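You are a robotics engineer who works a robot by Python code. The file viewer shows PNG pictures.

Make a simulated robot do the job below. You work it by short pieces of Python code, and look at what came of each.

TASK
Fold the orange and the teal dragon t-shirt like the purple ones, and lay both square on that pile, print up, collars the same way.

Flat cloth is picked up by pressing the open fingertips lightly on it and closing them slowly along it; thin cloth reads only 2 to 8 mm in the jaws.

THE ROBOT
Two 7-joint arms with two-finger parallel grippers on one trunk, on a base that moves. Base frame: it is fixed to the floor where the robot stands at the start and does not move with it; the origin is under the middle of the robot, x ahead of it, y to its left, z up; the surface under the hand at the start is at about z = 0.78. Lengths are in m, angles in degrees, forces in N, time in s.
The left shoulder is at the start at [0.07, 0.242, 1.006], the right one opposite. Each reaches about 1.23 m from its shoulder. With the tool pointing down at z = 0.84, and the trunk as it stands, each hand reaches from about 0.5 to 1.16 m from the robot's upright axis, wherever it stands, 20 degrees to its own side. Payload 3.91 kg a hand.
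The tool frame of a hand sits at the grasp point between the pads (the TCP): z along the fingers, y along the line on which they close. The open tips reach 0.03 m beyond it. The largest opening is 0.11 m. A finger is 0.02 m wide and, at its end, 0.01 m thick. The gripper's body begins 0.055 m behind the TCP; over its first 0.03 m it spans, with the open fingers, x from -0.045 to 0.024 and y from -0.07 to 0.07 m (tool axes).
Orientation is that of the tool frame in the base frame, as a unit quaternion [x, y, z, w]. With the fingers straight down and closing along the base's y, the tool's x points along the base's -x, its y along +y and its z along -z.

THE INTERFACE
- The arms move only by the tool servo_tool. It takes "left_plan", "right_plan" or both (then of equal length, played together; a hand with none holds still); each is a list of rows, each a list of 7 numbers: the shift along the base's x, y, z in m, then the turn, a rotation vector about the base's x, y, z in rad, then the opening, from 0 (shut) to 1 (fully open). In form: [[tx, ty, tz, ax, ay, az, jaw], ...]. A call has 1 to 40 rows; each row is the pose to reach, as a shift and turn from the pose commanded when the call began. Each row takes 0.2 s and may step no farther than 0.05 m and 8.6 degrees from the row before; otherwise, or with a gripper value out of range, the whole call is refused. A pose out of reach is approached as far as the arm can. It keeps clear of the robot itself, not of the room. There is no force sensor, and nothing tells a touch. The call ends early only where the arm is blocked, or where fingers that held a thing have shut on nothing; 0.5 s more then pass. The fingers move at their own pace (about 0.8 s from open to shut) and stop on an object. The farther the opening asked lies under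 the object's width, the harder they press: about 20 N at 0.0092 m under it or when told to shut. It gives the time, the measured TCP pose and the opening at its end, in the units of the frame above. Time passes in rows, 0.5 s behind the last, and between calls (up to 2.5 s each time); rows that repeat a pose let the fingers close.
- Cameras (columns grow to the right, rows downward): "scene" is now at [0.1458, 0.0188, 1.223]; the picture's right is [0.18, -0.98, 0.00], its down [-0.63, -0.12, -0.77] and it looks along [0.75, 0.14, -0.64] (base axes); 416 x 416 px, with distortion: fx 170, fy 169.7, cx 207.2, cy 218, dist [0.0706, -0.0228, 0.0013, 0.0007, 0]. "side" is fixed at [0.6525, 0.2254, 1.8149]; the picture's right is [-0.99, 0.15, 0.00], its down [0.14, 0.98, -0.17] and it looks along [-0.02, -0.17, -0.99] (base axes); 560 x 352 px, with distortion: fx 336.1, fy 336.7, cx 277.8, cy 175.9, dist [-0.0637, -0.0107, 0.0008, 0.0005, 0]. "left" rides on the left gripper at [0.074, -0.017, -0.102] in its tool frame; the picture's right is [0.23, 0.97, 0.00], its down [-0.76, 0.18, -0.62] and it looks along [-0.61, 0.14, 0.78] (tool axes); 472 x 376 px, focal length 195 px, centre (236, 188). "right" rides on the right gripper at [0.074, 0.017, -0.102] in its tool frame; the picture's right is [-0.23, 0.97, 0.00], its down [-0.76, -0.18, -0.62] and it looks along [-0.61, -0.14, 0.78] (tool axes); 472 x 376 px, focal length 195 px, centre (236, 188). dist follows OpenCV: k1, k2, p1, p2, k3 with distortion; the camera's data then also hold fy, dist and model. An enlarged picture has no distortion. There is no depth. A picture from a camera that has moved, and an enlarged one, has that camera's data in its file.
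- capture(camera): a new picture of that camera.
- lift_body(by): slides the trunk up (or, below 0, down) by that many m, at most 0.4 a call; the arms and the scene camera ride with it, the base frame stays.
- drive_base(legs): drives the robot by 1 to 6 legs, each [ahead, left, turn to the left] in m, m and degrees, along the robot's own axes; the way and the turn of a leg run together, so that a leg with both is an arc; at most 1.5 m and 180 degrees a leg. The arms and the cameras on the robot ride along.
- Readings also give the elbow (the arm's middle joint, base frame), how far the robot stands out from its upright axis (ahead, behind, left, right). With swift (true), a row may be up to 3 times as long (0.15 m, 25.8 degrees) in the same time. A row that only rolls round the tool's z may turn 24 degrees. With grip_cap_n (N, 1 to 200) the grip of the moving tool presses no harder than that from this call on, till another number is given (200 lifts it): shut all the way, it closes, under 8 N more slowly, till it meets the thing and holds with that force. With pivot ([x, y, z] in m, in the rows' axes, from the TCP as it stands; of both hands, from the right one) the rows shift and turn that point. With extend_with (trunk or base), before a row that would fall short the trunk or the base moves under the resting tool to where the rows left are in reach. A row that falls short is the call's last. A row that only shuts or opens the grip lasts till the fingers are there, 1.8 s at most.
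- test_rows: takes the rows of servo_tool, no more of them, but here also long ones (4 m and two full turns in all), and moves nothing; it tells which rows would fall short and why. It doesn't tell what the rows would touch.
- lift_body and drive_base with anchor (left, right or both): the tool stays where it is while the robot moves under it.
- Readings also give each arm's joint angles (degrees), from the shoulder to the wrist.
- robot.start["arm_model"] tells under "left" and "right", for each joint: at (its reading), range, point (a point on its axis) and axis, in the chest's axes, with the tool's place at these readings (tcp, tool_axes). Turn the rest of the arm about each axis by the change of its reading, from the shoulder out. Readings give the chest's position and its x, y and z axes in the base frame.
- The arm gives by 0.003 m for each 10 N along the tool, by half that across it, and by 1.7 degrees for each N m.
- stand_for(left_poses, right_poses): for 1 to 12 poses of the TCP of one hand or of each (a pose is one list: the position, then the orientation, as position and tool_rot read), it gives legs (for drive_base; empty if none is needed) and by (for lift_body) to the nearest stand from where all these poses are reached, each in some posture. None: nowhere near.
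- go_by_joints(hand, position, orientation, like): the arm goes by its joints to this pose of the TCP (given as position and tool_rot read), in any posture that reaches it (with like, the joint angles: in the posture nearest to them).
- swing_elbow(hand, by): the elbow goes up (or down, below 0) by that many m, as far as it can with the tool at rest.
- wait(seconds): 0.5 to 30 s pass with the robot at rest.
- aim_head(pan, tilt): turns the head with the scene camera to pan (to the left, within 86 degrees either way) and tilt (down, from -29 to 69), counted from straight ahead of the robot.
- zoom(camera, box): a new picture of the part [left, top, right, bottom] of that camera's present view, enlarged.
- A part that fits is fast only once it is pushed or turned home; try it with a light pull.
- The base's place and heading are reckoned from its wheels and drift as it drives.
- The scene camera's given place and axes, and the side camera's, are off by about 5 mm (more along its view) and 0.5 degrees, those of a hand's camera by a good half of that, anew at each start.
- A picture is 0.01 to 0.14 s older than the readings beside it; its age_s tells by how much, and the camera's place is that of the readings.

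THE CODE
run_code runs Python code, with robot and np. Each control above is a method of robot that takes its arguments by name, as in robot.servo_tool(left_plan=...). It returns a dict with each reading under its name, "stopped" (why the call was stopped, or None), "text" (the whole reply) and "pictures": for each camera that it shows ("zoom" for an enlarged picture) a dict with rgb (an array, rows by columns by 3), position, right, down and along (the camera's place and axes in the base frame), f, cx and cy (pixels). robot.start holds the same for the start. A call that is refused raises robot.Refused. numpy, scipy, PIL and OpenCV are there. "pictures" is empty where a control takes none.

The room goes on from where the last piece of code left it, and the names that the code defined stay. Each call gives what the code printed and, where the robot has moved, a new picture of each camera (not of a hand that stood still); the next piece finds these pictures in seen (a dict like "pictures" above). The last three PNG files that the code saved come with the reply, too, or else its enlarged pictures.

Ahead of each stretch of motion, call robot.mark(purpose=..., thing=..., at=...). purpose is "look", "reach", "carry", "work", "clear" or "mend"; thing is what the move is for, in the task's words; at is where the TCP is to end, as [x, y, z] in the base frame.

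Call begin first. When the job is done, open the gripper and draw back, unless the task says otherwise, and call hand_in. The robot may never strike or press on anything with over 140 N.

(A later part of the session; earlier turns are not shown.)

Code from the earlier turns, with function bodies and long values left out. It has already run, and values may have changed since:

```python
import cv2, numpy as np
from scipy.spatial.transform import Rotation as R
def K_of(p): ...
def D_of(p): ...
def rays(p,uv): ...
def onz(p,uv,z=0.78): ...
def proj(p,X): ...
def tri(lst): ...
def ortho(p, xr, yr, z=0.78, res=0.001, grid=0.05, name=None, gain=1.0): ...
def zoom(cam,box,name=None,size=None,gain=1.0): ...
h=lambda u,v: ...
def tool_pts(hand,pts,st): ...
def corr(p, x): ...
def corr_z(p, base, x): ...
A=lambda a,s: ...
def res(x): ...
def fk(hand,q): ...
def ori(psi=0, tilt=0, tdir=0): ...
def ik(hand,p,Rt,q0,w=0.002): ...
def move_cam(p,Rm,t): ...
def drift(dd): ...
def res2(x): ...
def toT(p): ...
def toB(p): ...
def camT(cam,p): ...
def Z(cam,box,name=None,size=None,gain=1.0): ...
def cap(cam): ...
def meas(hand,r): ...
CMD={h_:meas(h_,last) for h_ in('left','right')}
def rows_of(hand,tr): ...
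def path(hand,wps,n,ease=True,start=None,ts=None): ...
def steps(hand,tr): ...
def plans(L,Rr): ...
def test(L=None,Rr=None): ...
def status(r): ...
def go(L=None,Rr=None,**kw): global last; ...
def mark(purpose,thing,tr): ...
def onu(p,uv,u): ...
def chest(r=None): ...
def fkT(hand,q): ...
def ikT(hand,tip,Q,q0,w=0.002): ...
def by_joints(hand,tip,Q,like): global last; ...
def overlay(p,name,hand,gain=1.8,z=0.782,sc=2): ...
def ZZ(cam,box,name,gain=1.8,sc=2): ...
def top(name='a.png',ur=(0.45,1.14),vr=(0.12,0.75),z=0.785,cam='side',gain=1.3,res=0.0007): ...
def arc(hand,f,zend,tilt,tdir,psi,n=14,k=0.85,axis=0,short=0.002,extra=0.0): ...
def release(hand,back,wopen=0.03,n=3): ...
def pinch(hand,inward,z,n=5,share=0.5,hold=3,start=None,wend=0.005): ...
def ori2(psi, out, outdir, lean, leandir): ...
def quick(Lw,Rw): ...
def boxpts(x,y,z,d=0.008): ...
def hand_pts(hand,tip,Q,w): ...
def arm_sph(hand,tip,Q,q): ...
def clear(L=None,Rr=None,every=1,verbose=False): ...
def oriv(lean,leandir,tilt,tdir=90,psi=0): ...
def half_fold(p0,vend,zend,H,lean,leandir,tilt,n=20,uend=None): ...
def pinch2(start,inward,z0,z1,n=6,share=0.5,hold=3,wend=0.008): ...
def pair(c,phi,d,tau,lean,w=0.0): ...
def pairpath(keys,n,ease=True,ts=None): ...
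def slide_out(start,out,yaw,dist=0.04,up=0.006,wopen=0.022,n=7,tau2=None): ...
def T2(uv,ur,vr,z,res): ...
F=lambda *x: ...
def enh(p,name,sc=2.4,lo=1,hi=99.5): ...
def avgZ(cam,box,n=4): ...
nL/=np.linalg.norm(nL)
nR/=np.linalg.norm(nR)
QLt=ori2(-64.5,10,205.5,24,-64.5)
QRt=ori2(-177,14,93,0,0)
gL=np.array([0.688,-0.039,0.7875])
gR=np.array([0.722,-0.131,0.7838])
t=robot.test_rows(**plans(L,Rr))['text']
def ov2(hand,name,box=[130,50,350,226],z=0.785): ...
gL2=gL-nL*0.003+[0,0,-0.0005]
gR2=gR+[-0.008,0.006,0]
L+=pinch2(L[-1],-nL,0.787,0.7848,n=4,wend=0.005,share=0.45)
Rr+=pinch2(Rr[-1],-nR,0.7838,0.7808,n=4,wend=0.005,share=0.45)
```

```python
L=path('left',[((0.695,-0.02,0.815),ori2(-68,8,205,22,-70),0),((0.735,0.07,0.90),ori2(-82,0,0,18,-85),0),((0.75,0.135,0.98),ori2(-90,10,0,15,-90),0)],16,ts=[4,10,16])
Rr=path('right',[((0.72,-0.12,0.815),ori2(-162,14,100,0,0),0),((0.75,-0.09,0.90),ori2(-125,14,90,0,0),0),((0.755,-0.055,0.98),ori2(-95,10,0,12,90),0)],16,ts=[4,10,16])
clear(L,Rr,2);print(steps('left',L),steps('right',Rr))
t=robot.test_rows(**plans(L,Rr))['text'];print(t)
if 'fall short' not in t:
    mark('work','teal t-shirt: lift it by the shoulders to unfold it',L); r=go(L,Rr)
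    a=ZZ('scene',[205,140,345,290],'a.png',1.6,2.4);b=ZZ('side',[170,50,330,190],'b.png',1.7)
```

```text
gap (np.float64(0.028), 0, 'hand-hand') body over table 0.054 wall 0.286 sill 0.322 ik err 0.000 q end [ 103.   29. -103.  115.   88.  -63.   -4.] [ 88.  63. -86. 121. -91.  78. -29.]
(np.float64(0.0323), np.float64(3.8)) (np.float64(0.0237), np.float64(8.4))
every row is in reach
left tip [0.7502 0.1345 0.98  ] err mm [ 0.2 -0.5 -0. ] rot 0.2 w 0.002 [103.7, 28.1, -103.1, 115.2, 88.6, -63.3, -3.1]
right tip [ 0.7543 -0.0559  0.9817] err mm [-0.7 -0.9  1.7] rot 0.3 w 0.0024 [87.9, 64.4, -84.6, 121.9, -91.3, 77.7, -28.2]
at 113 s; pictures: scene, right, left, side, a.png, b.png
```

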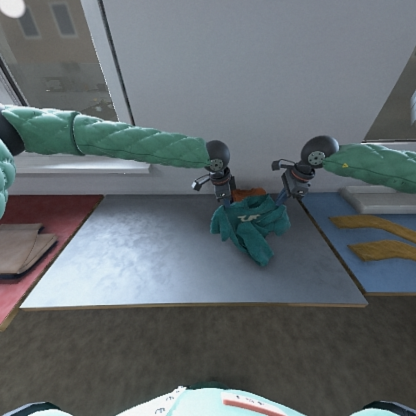

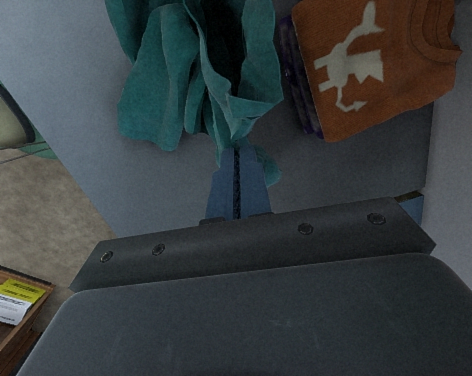

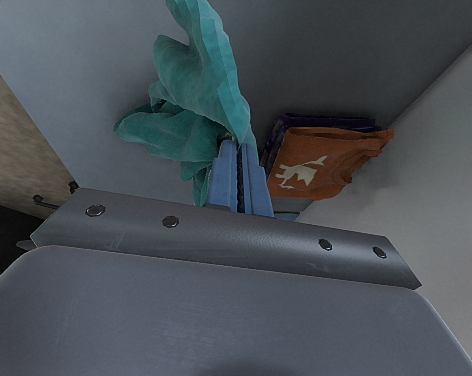

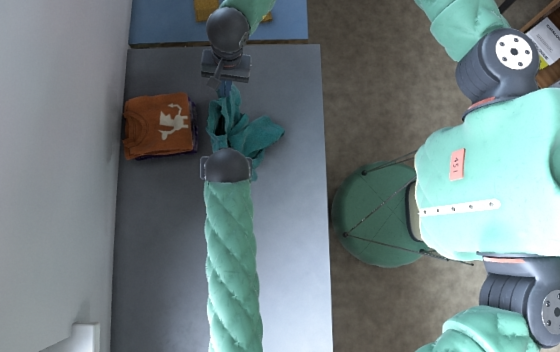

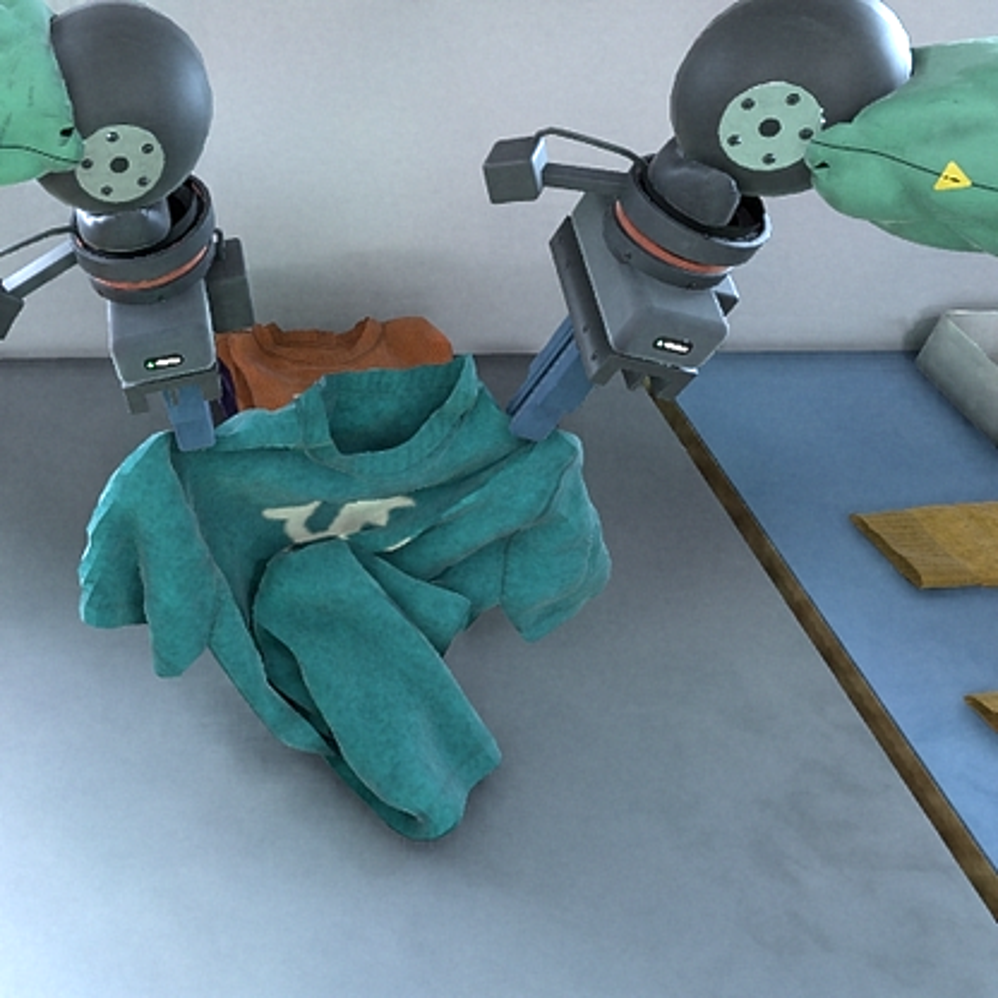

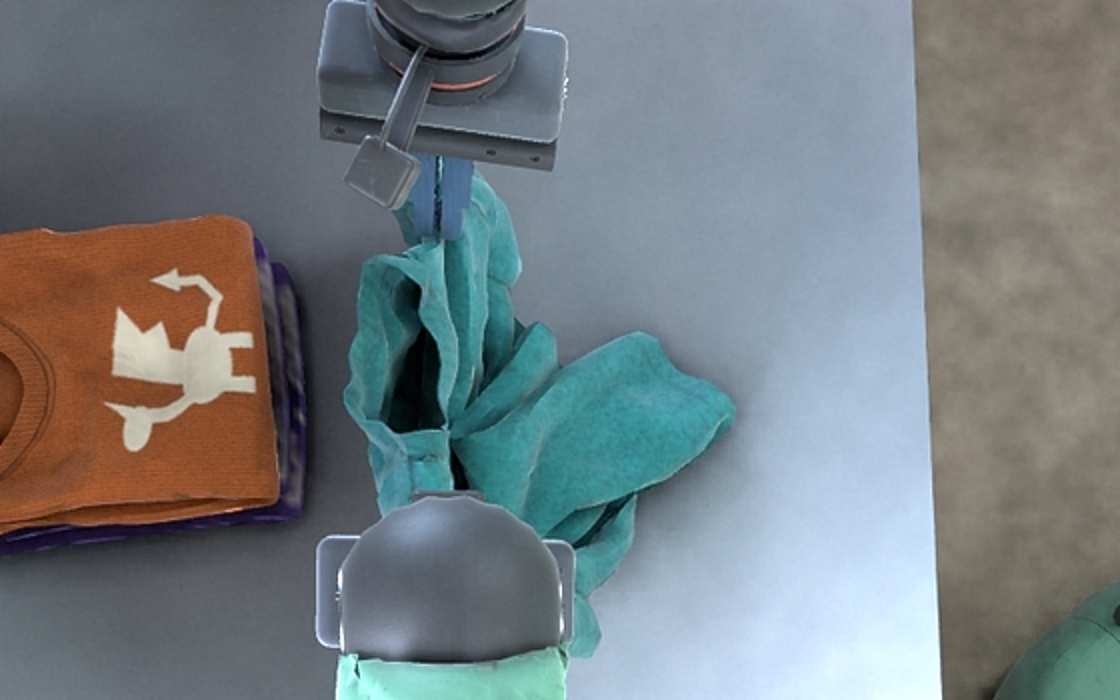

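```python
def hang(c,d,tilt,lean=12,phi=0):
    Rz=R.from_euler('z',phi,degrees=True); c=np.array(c,float)
    return ((c+Rz.apply([0,d/2,0]),Rz*ori2(-90,tilt,0,lean,-90),0.0),(c-Rz.apply([0,d/2,0]),Rz*ori2(-90,tilt,0,lean,90),0.0))
H1=hang((0.75,0.12,1.14),0.198,22);H2=hang((0.80,0.27,1.27),0.204,35)
L=path('left',[H1[0],H2[0]],14);Rr=path('right',[H1[1],H2[1]],14)
clear(L,Rr,2);print(steps('left',L),steps('right',Rr))
t=robot.test_rows(**plans(L,Rr))['text'];print(t)
if 'fall short' not in t:
    mark('work','teal t-shirt: lift it by the shoulders to unfold it',L); r=go(L,Rr)
    a=ZZ('scene',[110,70,290,260],'a.png',1.6,2.4);b=ZZ('side',[100,120,340,300],'b.png',1.5)
```

```text
gap (np.float64(0.102), 0, 'hand-hand') body over table 0.269 wall 0.314 sill 0.412 ik err 0.000 q end [122.  52. -96. 118.  89. -72. -24.] [ 107.   39.  -78.  116. -100.   85.  -16.]
(np.float64(0.0348), np.float64(2.4)) (np.float64(0.0339), np.float64(2.7))
every row is in reach
left tip [0.7999 0.3715 1.2702] err mm [-0.1 -0.5  0.2] rot 0.2 w 0.002 [122.8, 51.9, -95.9, 118.9, 89.4, -72.8, -23.4]
right tip [0.7988 0.1677 1.2719] err mm [-1.2 -0.3  1.9] rot 0.3 w 0.0024 [107.5, 40.0, -77.3, 116.6, -98.7, 85.3, -15.5]
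at 118 s; pictures: scene, right, left, side, a.png, b.png
```

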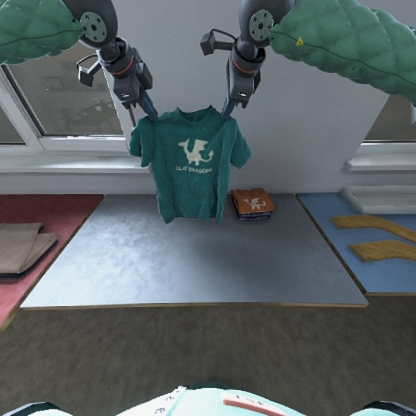

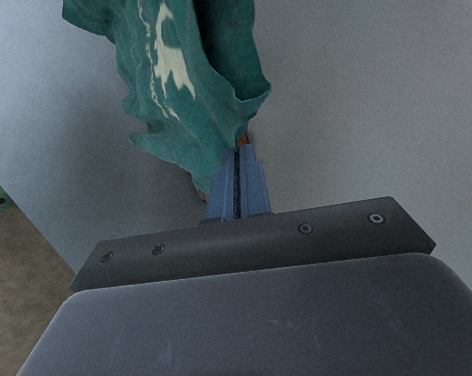

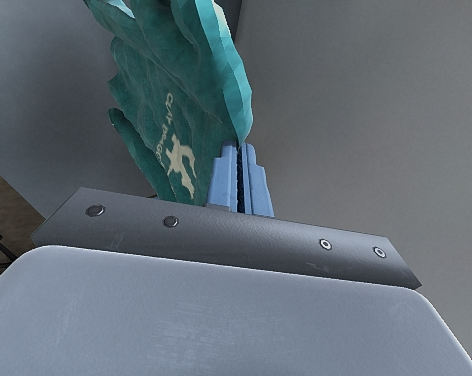

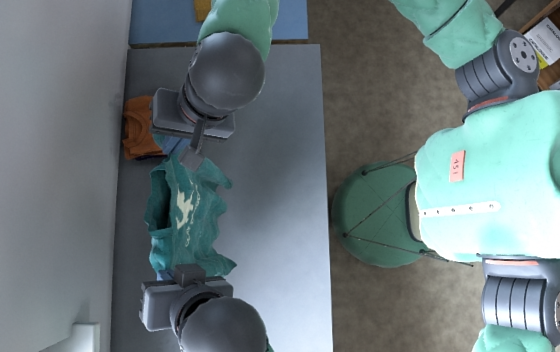

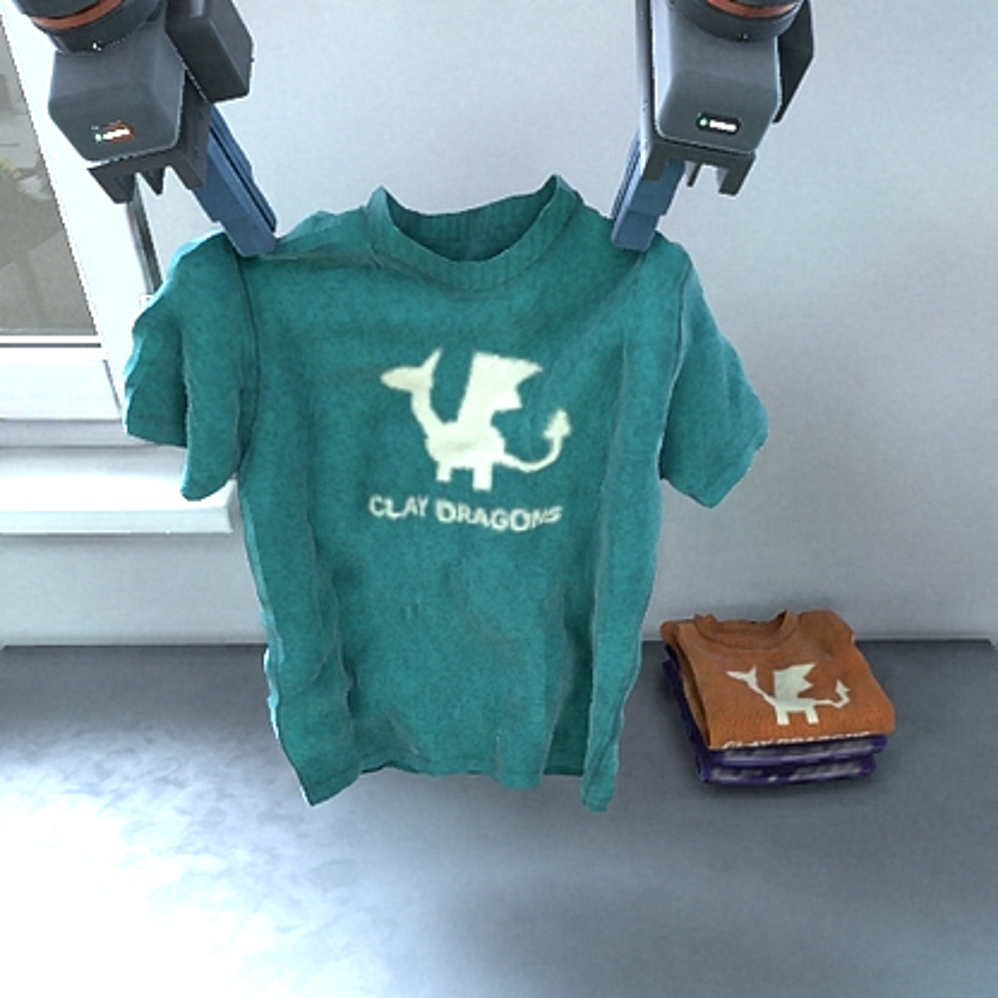

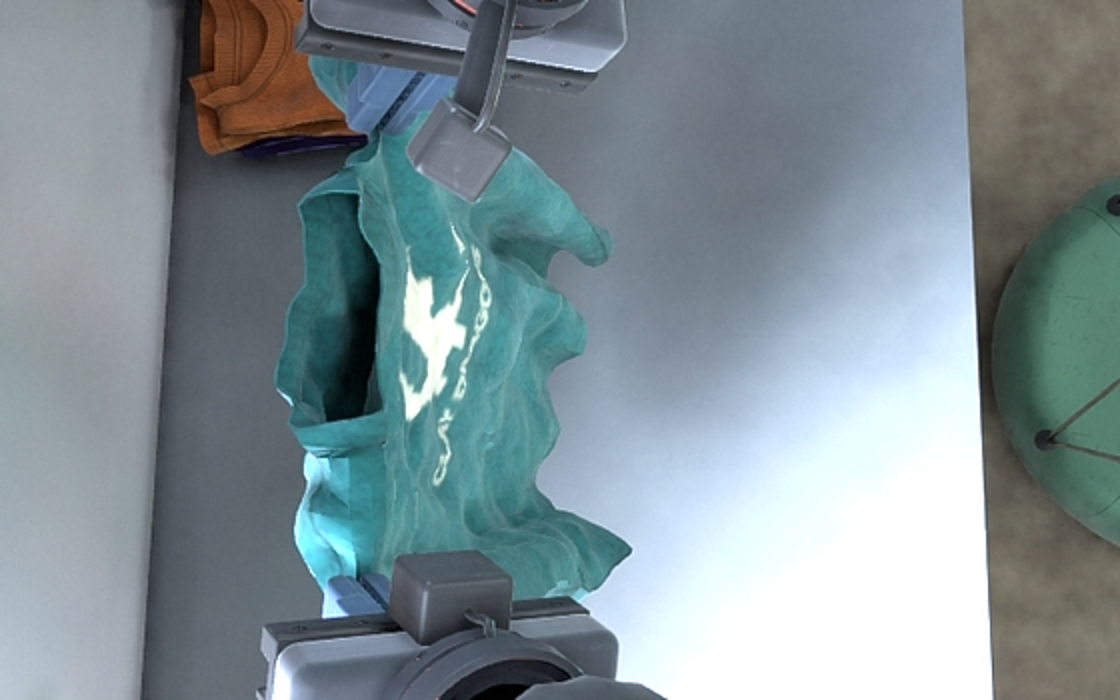

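```python
for n,s_,d_ in [('hemL',(311,805),(631,548)),('hemR',(598,810),(603,262)),('pleat',(520,790),(584,340)),('colL',(381,187),(290,425)),('colR',(555,174),(298,207)),('C',(370,503),(440,485))]:
    print(n,*tri([(a,A(s_,2.4)),(b,A(d_,2))]))
c=ZZ('left',[60,0,300,220],'a.png',1.8);d=ZZ('right',[50,0,300,220],'b.png',1.8)
```

```text
hemL [0.7284 0.3888 0.8993] [array([ 2.4734, -0.4119]), array([0.8823, 3.182 ])]
hemR [0.7562 0.1737 0.863 ] [array([-2.2211,  0.3088]), array([-0.1711, -2.9191])]
pleat [0.7679 0.2353 0.8753] [array([-1.072 ,  0.1596]), array([-0.1661, -1.4445])]
colL [0.8203 0.3028 1.2897] [array([ 1.5033, -0.1784]), array([0.3268, 2.4856])]
colR [0.8198 0.2099 1.295 ] [array([-1.5458,  0.3526]), array([-0.0831, -2.5235])]
C [0.808  0.3321 1.1075] [array([ 0.0678, -0.0076]), array([0.0176, 0.1016])]
at 118 s; pictures: a.png, b.png
```

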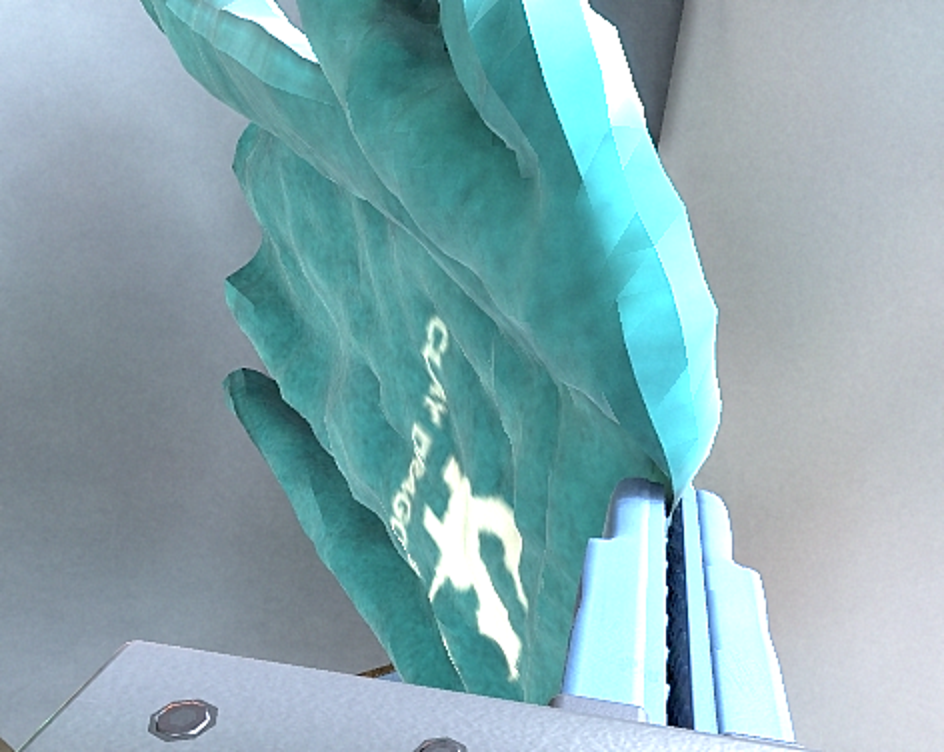

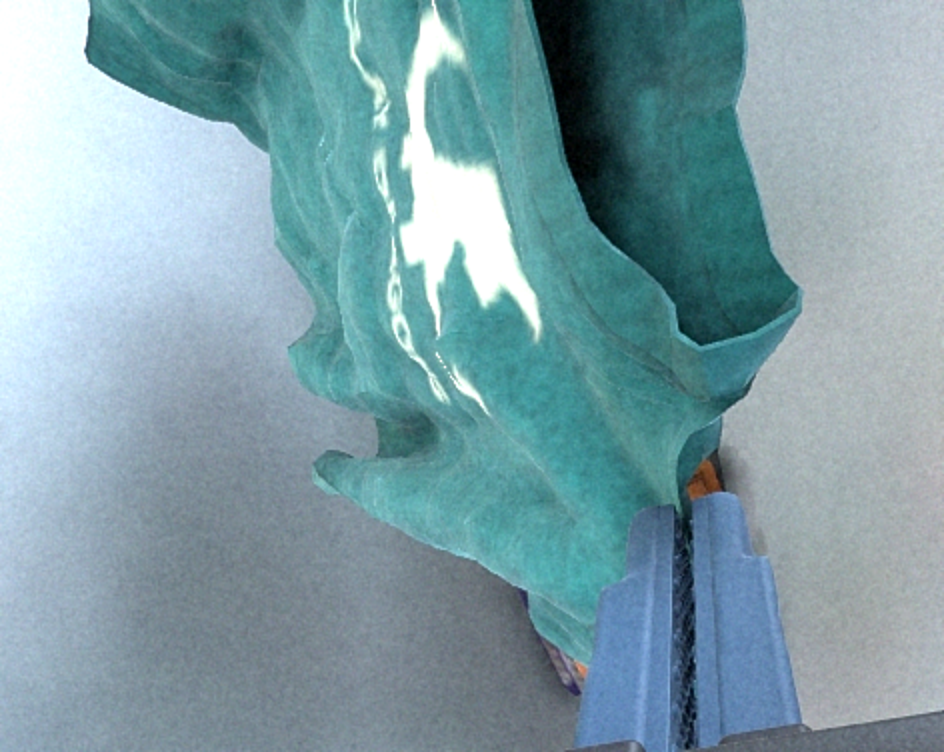

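```python
def hang2(c,d,tilt,lean=12,toe=0,phi=0):
    Rz=R.from_euler('z',phi,degrees=True); c=np.array(c,float); o=[]
    for s in(1,-1):
        o.append((c+Rz.apply([0,s*d/2,0]),Rz*R.from_euler('z',-s*toe,degrees=True)*ori2(-90,tilt,0,lean,-90*s),0.0))
    return o
robot.mark(purpose='carry',thing='teal t-shirt: lay it flat, print down',at=[round(float(x),3) for x in toB((1.06,0.44,1.23))])
r=robot.lift_body(by=0.12,anchor='both');last=r;print(r['stopped'],r['chest position'],r['robot x, y, heading']);status(r)
H3=hang2((0.95,0.325,1.245),0.205,30,12,10);H4=hang2((1.068,0.335,1.205),0.205,25,12,15)
L=path('left',[H3[0],H4[0]],10);Rr=path('right',[H3[1],H4[1]],10)
keys=[((1.025,0.352,1.188),25,15),((0.98,0.36,1.165),25,15),((0.94,0.352,1.138),26,13),((0.90,0.345,1.105),27,12),((0.862,0.345,1.073),28,10)]
L3=[hang2(c,0.205,tl,12,to)[0] for c,tl,to in keys];R3=[hang2(c,0.205,tl,12,to)[1] for c,tl,to in keys]
E1=hang2((0.70,0.345,0.915),0.205,36,12,4,phi=-2);E2=hang2((0.575,0.345,0.803),0.205,45,10,0,phi=-3)
L4=path('left',[E1[0],E2[0]],11,start=L3[-1],ease=False);R4=path('right',[E1[1],E2[1]],11,start=R3[-1],ease=False)
clear(L+L3+L4,Rr+R3+R4,3,True);print(steps('left',L+L3+L4),steps('right',Rr+R3+R4))
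t=robot.test_rows(**plans(L+L3+L4,Rr+R3+R4))['text'];print(t)
```

```text
None [0.1085, 0.2064, 1.2954] [0.093, 0.206, -7.4]
left tip [0.8    0.3717 1.2697] err mm [-0.  -0.3 -0.3] rot 0.2 w 0.002 [116.0, 53.8, -101.0, 125.0, 78.1, -66.7, -17.6]
right tip [0.7987 0.1669 1.2714] err mm [-1.3 -1.1  1.4] rot 0.3 w 0.0024 [100.4, 42.1, -82.6, 122.6, -108.4, 80.0, -11.1]
0 hand-hand 0.112 [ 115.   54. -101.  122.   80.  -65.  -23.] [  99.   40.  -83.  119. -108.   78.  -14.]
3 hand-hand 0.119 [ 111.   53. -101.  110.   87.  -62.  -40.] [  97.   35.  -83.  106. -105.   74.  -26.]
6 hand-hand 0.124 [105.  47. -99.  92.  96. -62. -60.] [ 94.  28. -83.  88. -99.  72. -44.]
9 hand-hand 0.125 [102.  40. -97.  78. 101. -64. -71.] [ 92.  22. -82.  74. -95.  72. -56.]
12 hand-hand 0.124 [ 101.   53. -100.  101.   91.  -59.  -56.] [  89.   29.  -84.   97. -105.   70.  -37.]
15 hand-hand 0.122 [  95.   60. -103.  118.   72.  -53.  -38.] [  82.   34.  -87.  113. -121.   70.  -19.]
18 hand-hand 0.12 [  87.   65. -104.  127.   52.  -50.  -25.] [  75.   35.  -91.  123. -137.   73.   -6.]
21 hand-hand 0.115 [  75.   68. -105.  134.   29.  -51.  -11.] [  67.   34.  -96.  129. -155.   80.    5.]
24 hand-hand 0.106 [  61.   68. -107.  138.    1.  -56.    4.] [  98.    4. -144.  132. -161.   78.   63.]
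25 hand-hand 0.102 [  56.   68. -108.  138.   -8.  -58.    8.] [  94.    2. -144.  131. -161.   85.   64.]
gap (np.float64(0.102), 25, 'hand-hand') body over table 0.028 wall 0.022 sill 0.203 ik err 0.002 q end [  56.   68. -108.  138.   -8.  -58.    8.] [  94.    2. -144.  131. -161.   85.   64.]
(np.float64(0.0529), np.float64(2.6)) (np.float64(0.0529), np.float64(2.6))
every row is in reach
at 121 s; pictures: scene, side
```

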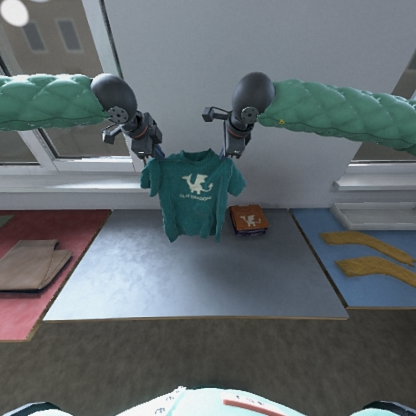

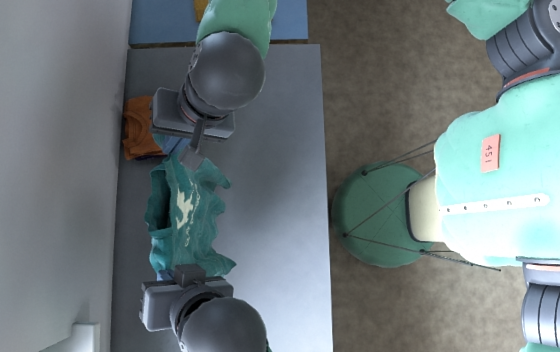

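```python
H4=hang2((1.062,0.335,1.208),0.205,25,12,15)
L=path('left',[H3[0],H4[0]],10);Rr=path('right',[H3[1],H4[1]],10)
r=go(L,Rr)
a=ZZ('scene',[125,120,245,240],'a.png',1.6,2.4);b=ZZ('side',[60,140,240,300],'b.png',1.6)
```

```text
left tip [1.0636 0.4369 1.2066] err mm [ 1.6 -0.6 -1.4] rot 0.1 w 0.002 [103.9, 41.4, -99.4, 81.0, 101.2, -63.5, -69.1]
right tip [1.0626 0.2316 1.2086] err mm [ 0.6 -0.9  0.6] rot 0.3 w 0.0024 [93.4, 23.9, -82.3, 77.3, -95.1, 72.0, -53.4]
at 126 s; pictures: scene, right, left, side, a.png, b.png
```

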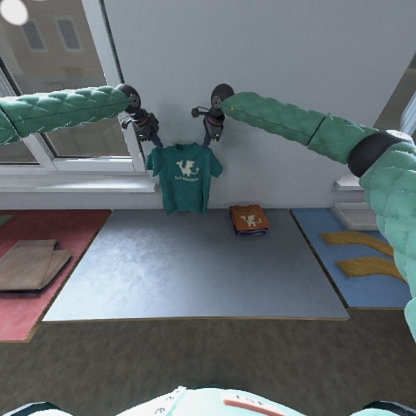

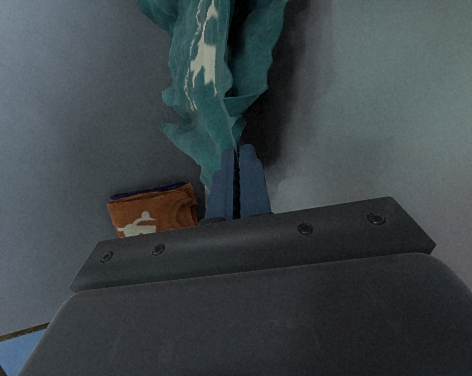

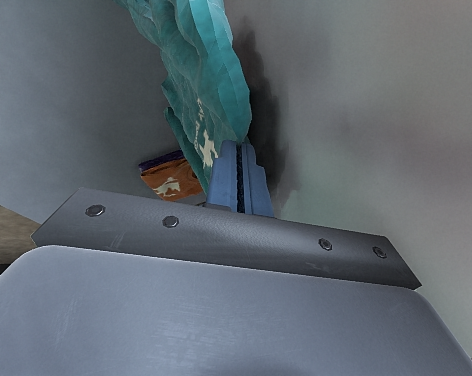

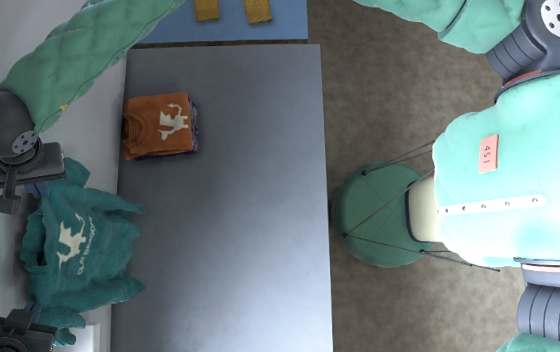

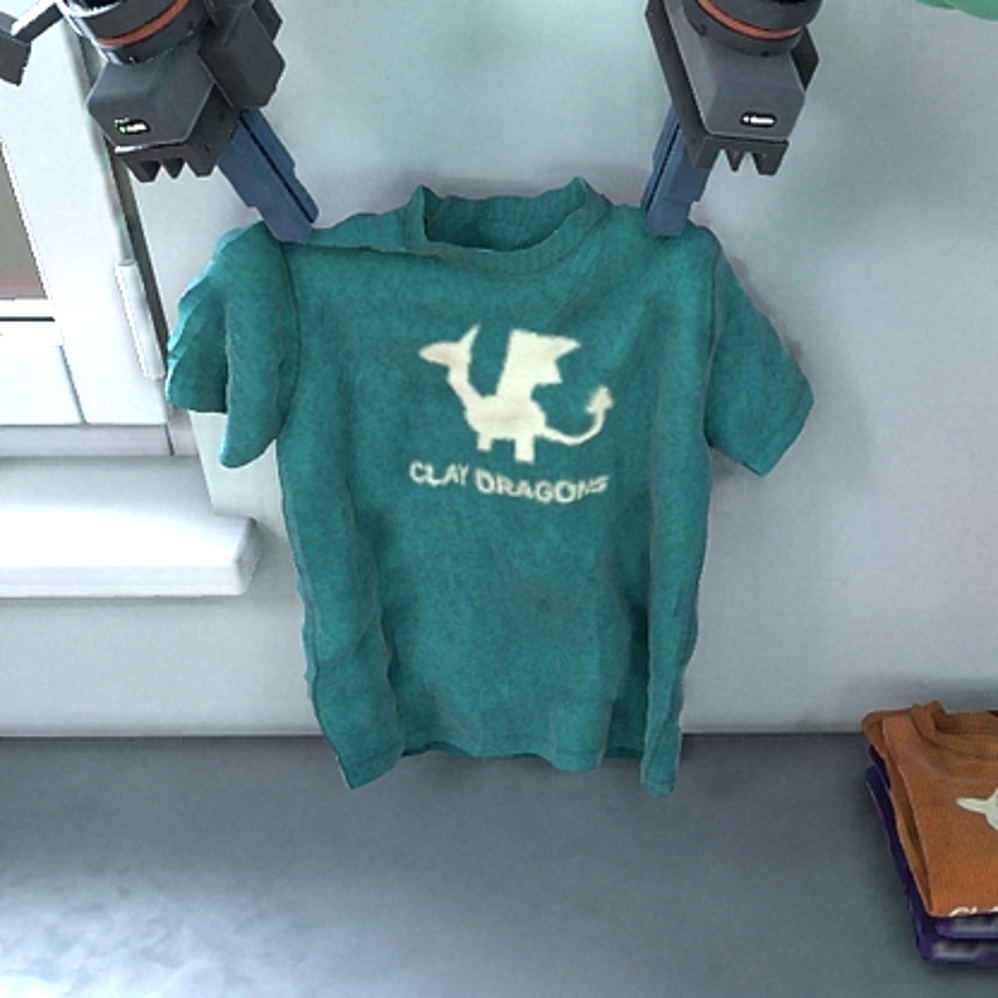

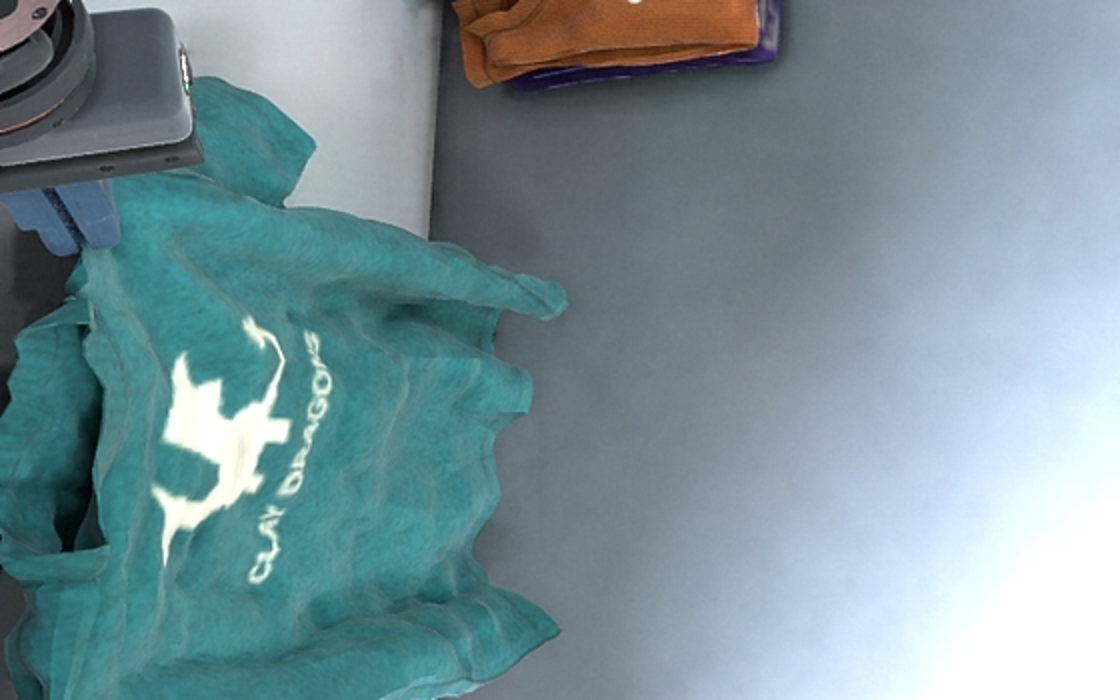

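```python
keys=[((1.022,0.352,1.190),25,15),((0.980,0.360,1.167),25,15),((0.941,0.352,1.141),25.5,14),((0.904,0.345,1.112),26,13),((0.869,0.345,1.081),27,11),((0.84,0.345,1.053),28,10)]
L3=[hang2(c,0.205,tl,12,to)[0] for c,tl,to in keys];R3=[hang2(c,0.205,tl,12,to)[1] for c,tl,to in keys]
print(steps('left',L3),steps('right',R3))
robot.mark(purpose='carry',thing='teal t-shirt: lay it flat, print down',at=[round(float(x),3) for x in toB((0.56,0.447,0.825))])
r=go(L3,R3)
a=ZZ('scene',[120,135,240,255],'a.png',1.6,2.4);b=ZZ('side',[90,160,270,330],'b.png',1.6)
```

```text
(np.float64(0.0485), np.float64(2.2)) (np.float64(0.0485), np.float64(2.2))
left tip [0.8392 0.4481 1.0539] err mm [-0.8  0.6  0.9] rot 0.3 w 0.002 [99.8, 59.5, -107.2, 118.0, 75.5, -52.5, -39.2]
right tip [0.8376 0.2419 1.0562] err mm [-2.4 -0.6  3.2] rot 0.3 w 0.0024 [85.8, 34.8, -90.0, 113.9, -117.1, 68.3, -19.2]
at 130 s; pictures: scene, right, left, side, a.png, b.png
```

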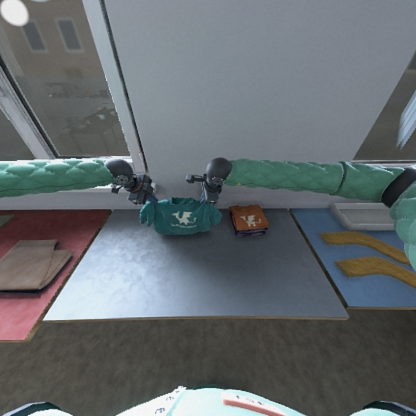

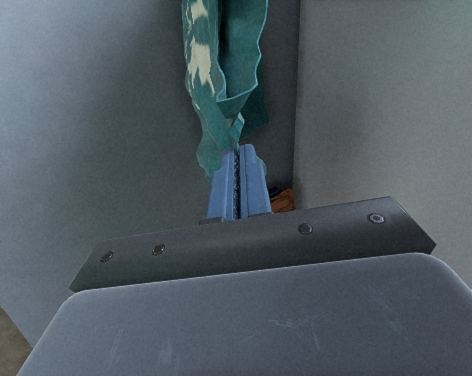

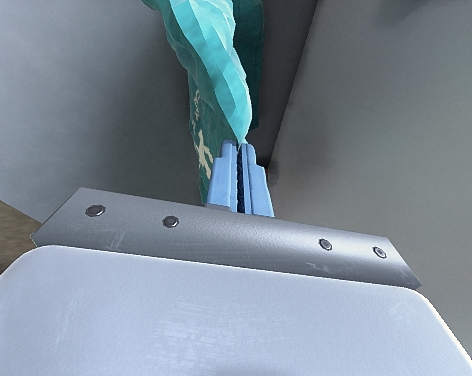

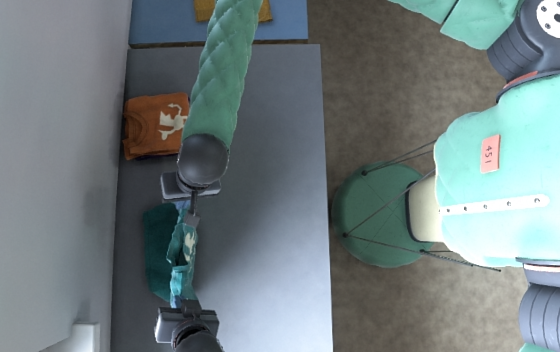

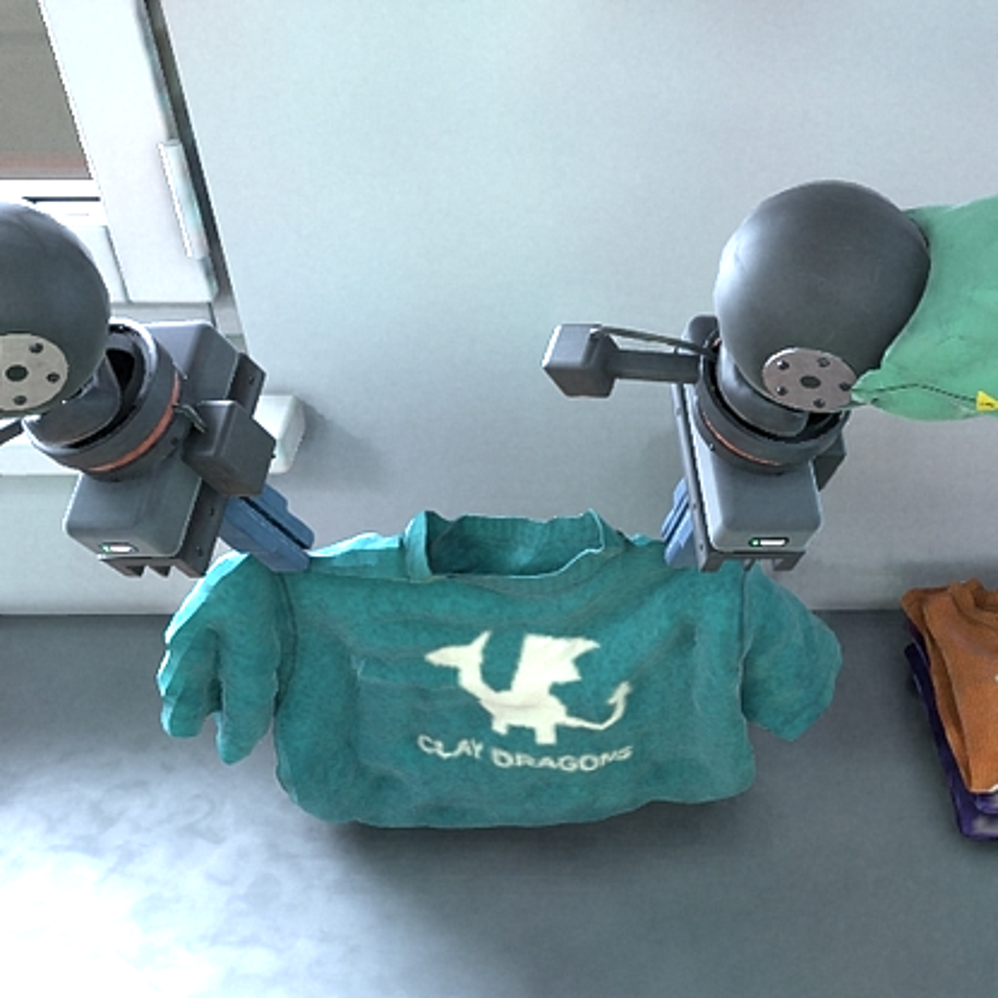

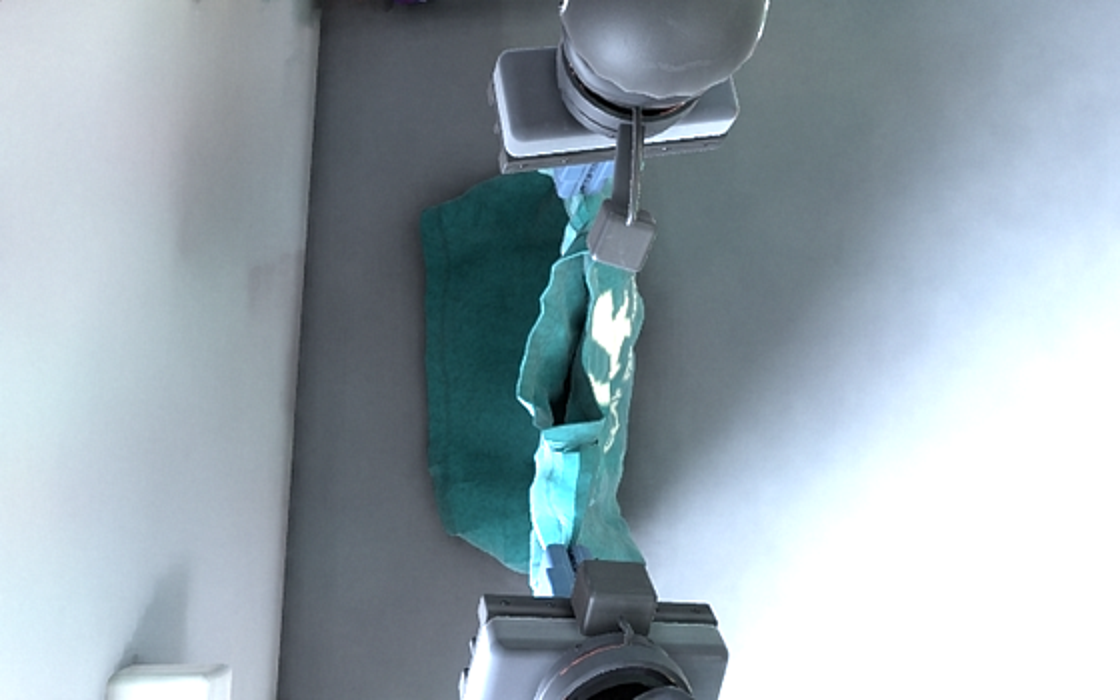

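```python
E1=hang2((0.71,0.345,0.925),0.205,34,12,6,phi=-1);E2=hang2((0.585,0.345,0.803),0.206,43,10,0,phi=-3)
L4=path('left',[E1[0],E2[0]],11);R4=path('right',[E1[1],E2[1]],11)
print(steps('left',L4),steps('right',R4))
t=robot.test_rows(**plans(L4,R4))['text'];print(t)
if 'fall short' not in t:
    r=go(L4,R4)
    q=top('a.png',vr=(0.03,0.66),ur=(0.46,1.1),gain=1.6,res=0.0006)
    a=ZZ('scene',[100,200,260,330],'b.png',1.4,2.4)
```

```text
(np.float64(0.0442), np.float64(2.5)) (np.float64(0.0452), np.float64(3.1))
every row is in reach
left tip [0.5905 0.4496 0.8029] err mm [ 0.1  1.7 -0.1] rot 0.2 w 0.002 [63.8, 66.6, -114.3, 137.8, -4.3, -57.9, 8.6]
right tip [0.5774 0.242  0.8067] err mm [-2.3 -0.2  3.7] rot 0.2 w 0.0024 [90.5, 9.9, -139.5, 132.2, -163.9, 84.5, 56.6]
at 135 s; pictures: scene, right, left, side, a.png, b.png
```

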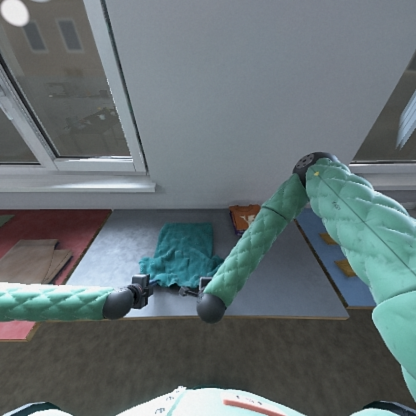

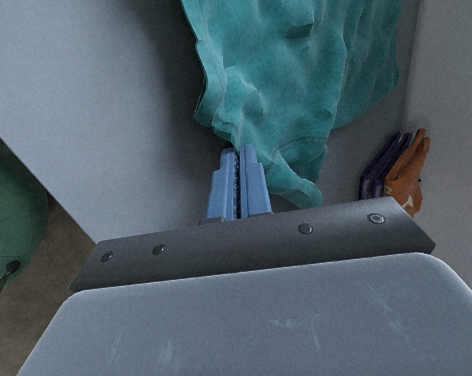

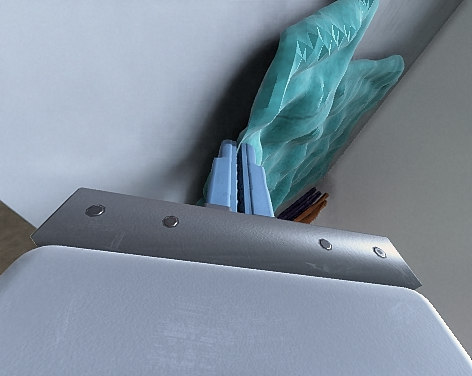

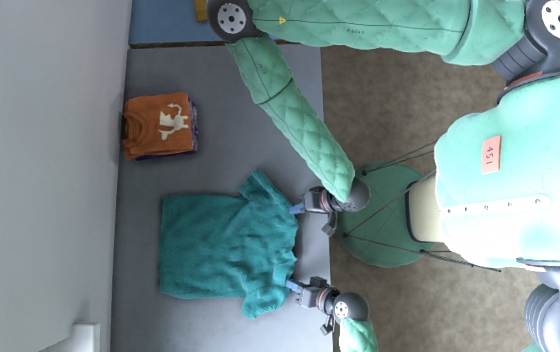

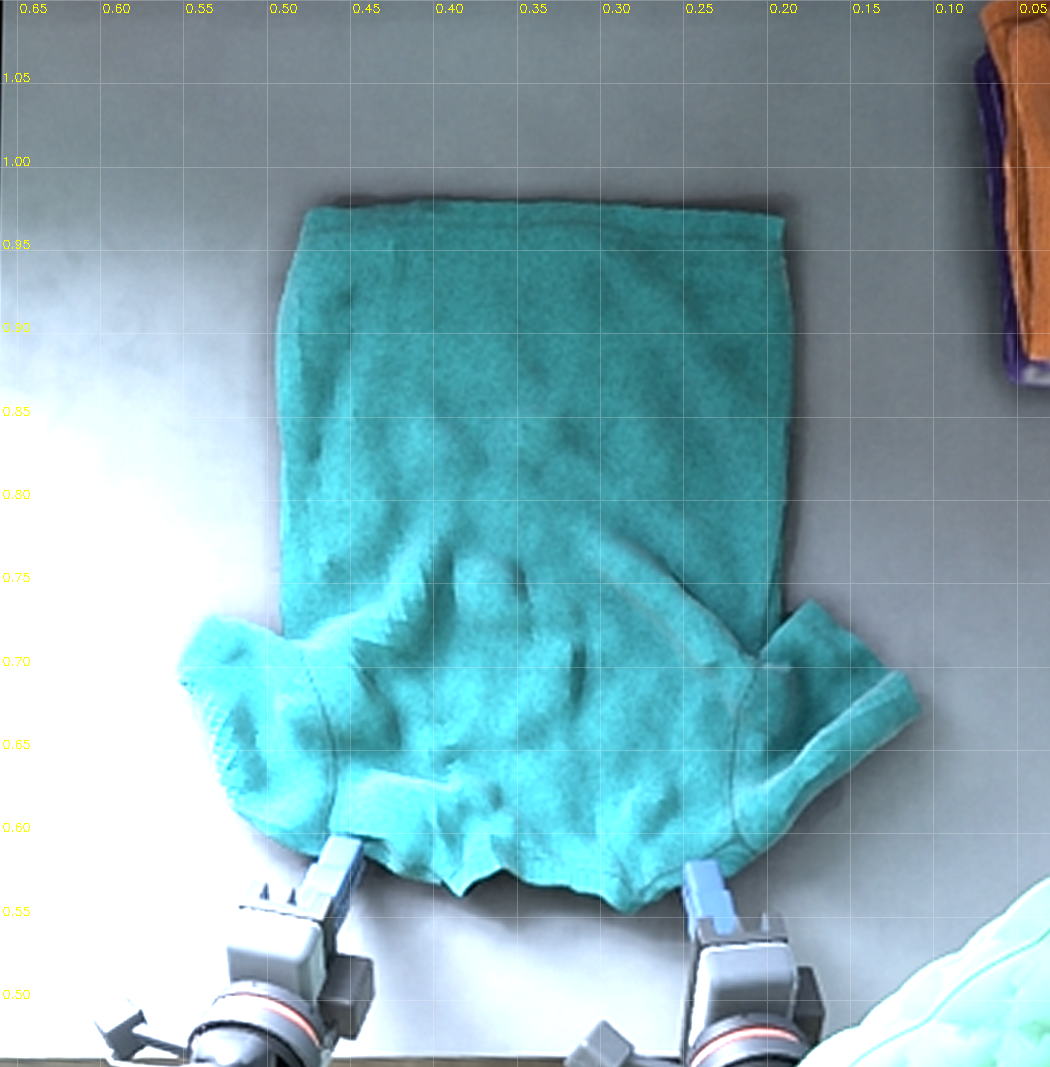

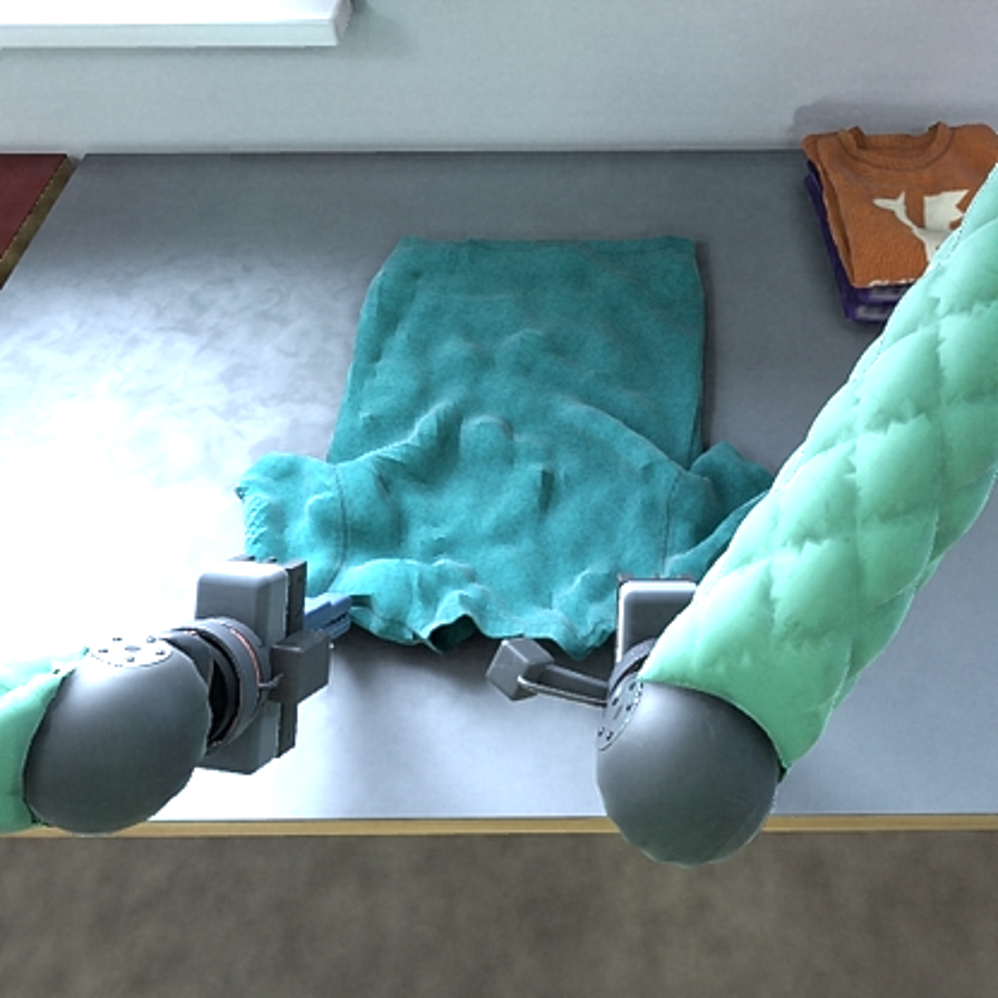

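```python
pL,QL,_=CMD['left'];pR,QR,_=CMD['right']
L=[(pL+[0,0,0.0],QL,0.016),(pL+[-0.002,0,0.001],QL,0.02)];Rr=[(pR+[0,0,-0.001],QR,0.016),(pR+[-0.002,0,0.0],QR,0.02)]
L+=path('left',[(pL+[-0.024,0.004,0.002],ori2(-88,34,0,10,-90),0.02),(pL+[-0.02,0.035,0.05],ori2(-75,18,0,10,-90),0.03)],7,start=L[-1])
Rr+=path('right',[(pR+[-0.024,-0.004,0.001],ori2(-88,34,0,10,90),0.02),(pR+[-0.015,-0.04,0.05],ori2(-75,18,0,10,90),0.03)],7,start=Rr[-1])
print(steps('left',L),steps('right',Rr))
t=robot.test_rows(**plans(L,Rr))['text'];print(t)
if 'fall short' not in t:
    mark('clear','teal t-shirt, shoulders',L); r=go(L,Rr)
    q=top('a.png',vr=(0.03,0.66),ur=(0.46,1.1),gain=1.25,res=0.0006)
    a=ZZ('scene',[120,205,240,325],'b.png',1.3,2.4)
    q2=top('c.png',vr=(0.03,0.66),ur=(0.46,1.1),gain=1.25,res=0.0006,cam='scene')
```

```text
(np.float64(0.017), np.float64(6.3)) (np.float64(0.0185), np.float64(5.5))
every row is in reach
left tip [0.5703 0.482  0.8531] err mm [-0.1 -0.8  0.1] rot 0.3 w 0.0299 [75.2, 71.7, -110.7, 139.6, 42.3, -58.0, 4.2]
right tip [0.5638 0.201  0.8552] err mm [-0.8 -1.1  2.2] rot 0.3 w 0.0306 [91.3, 29.1, -126.2, 136.0, -139.7, 64.6, 15.8]
at 138 s; pictures: scene, right, left, side, a.png, b.png, c.png
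```

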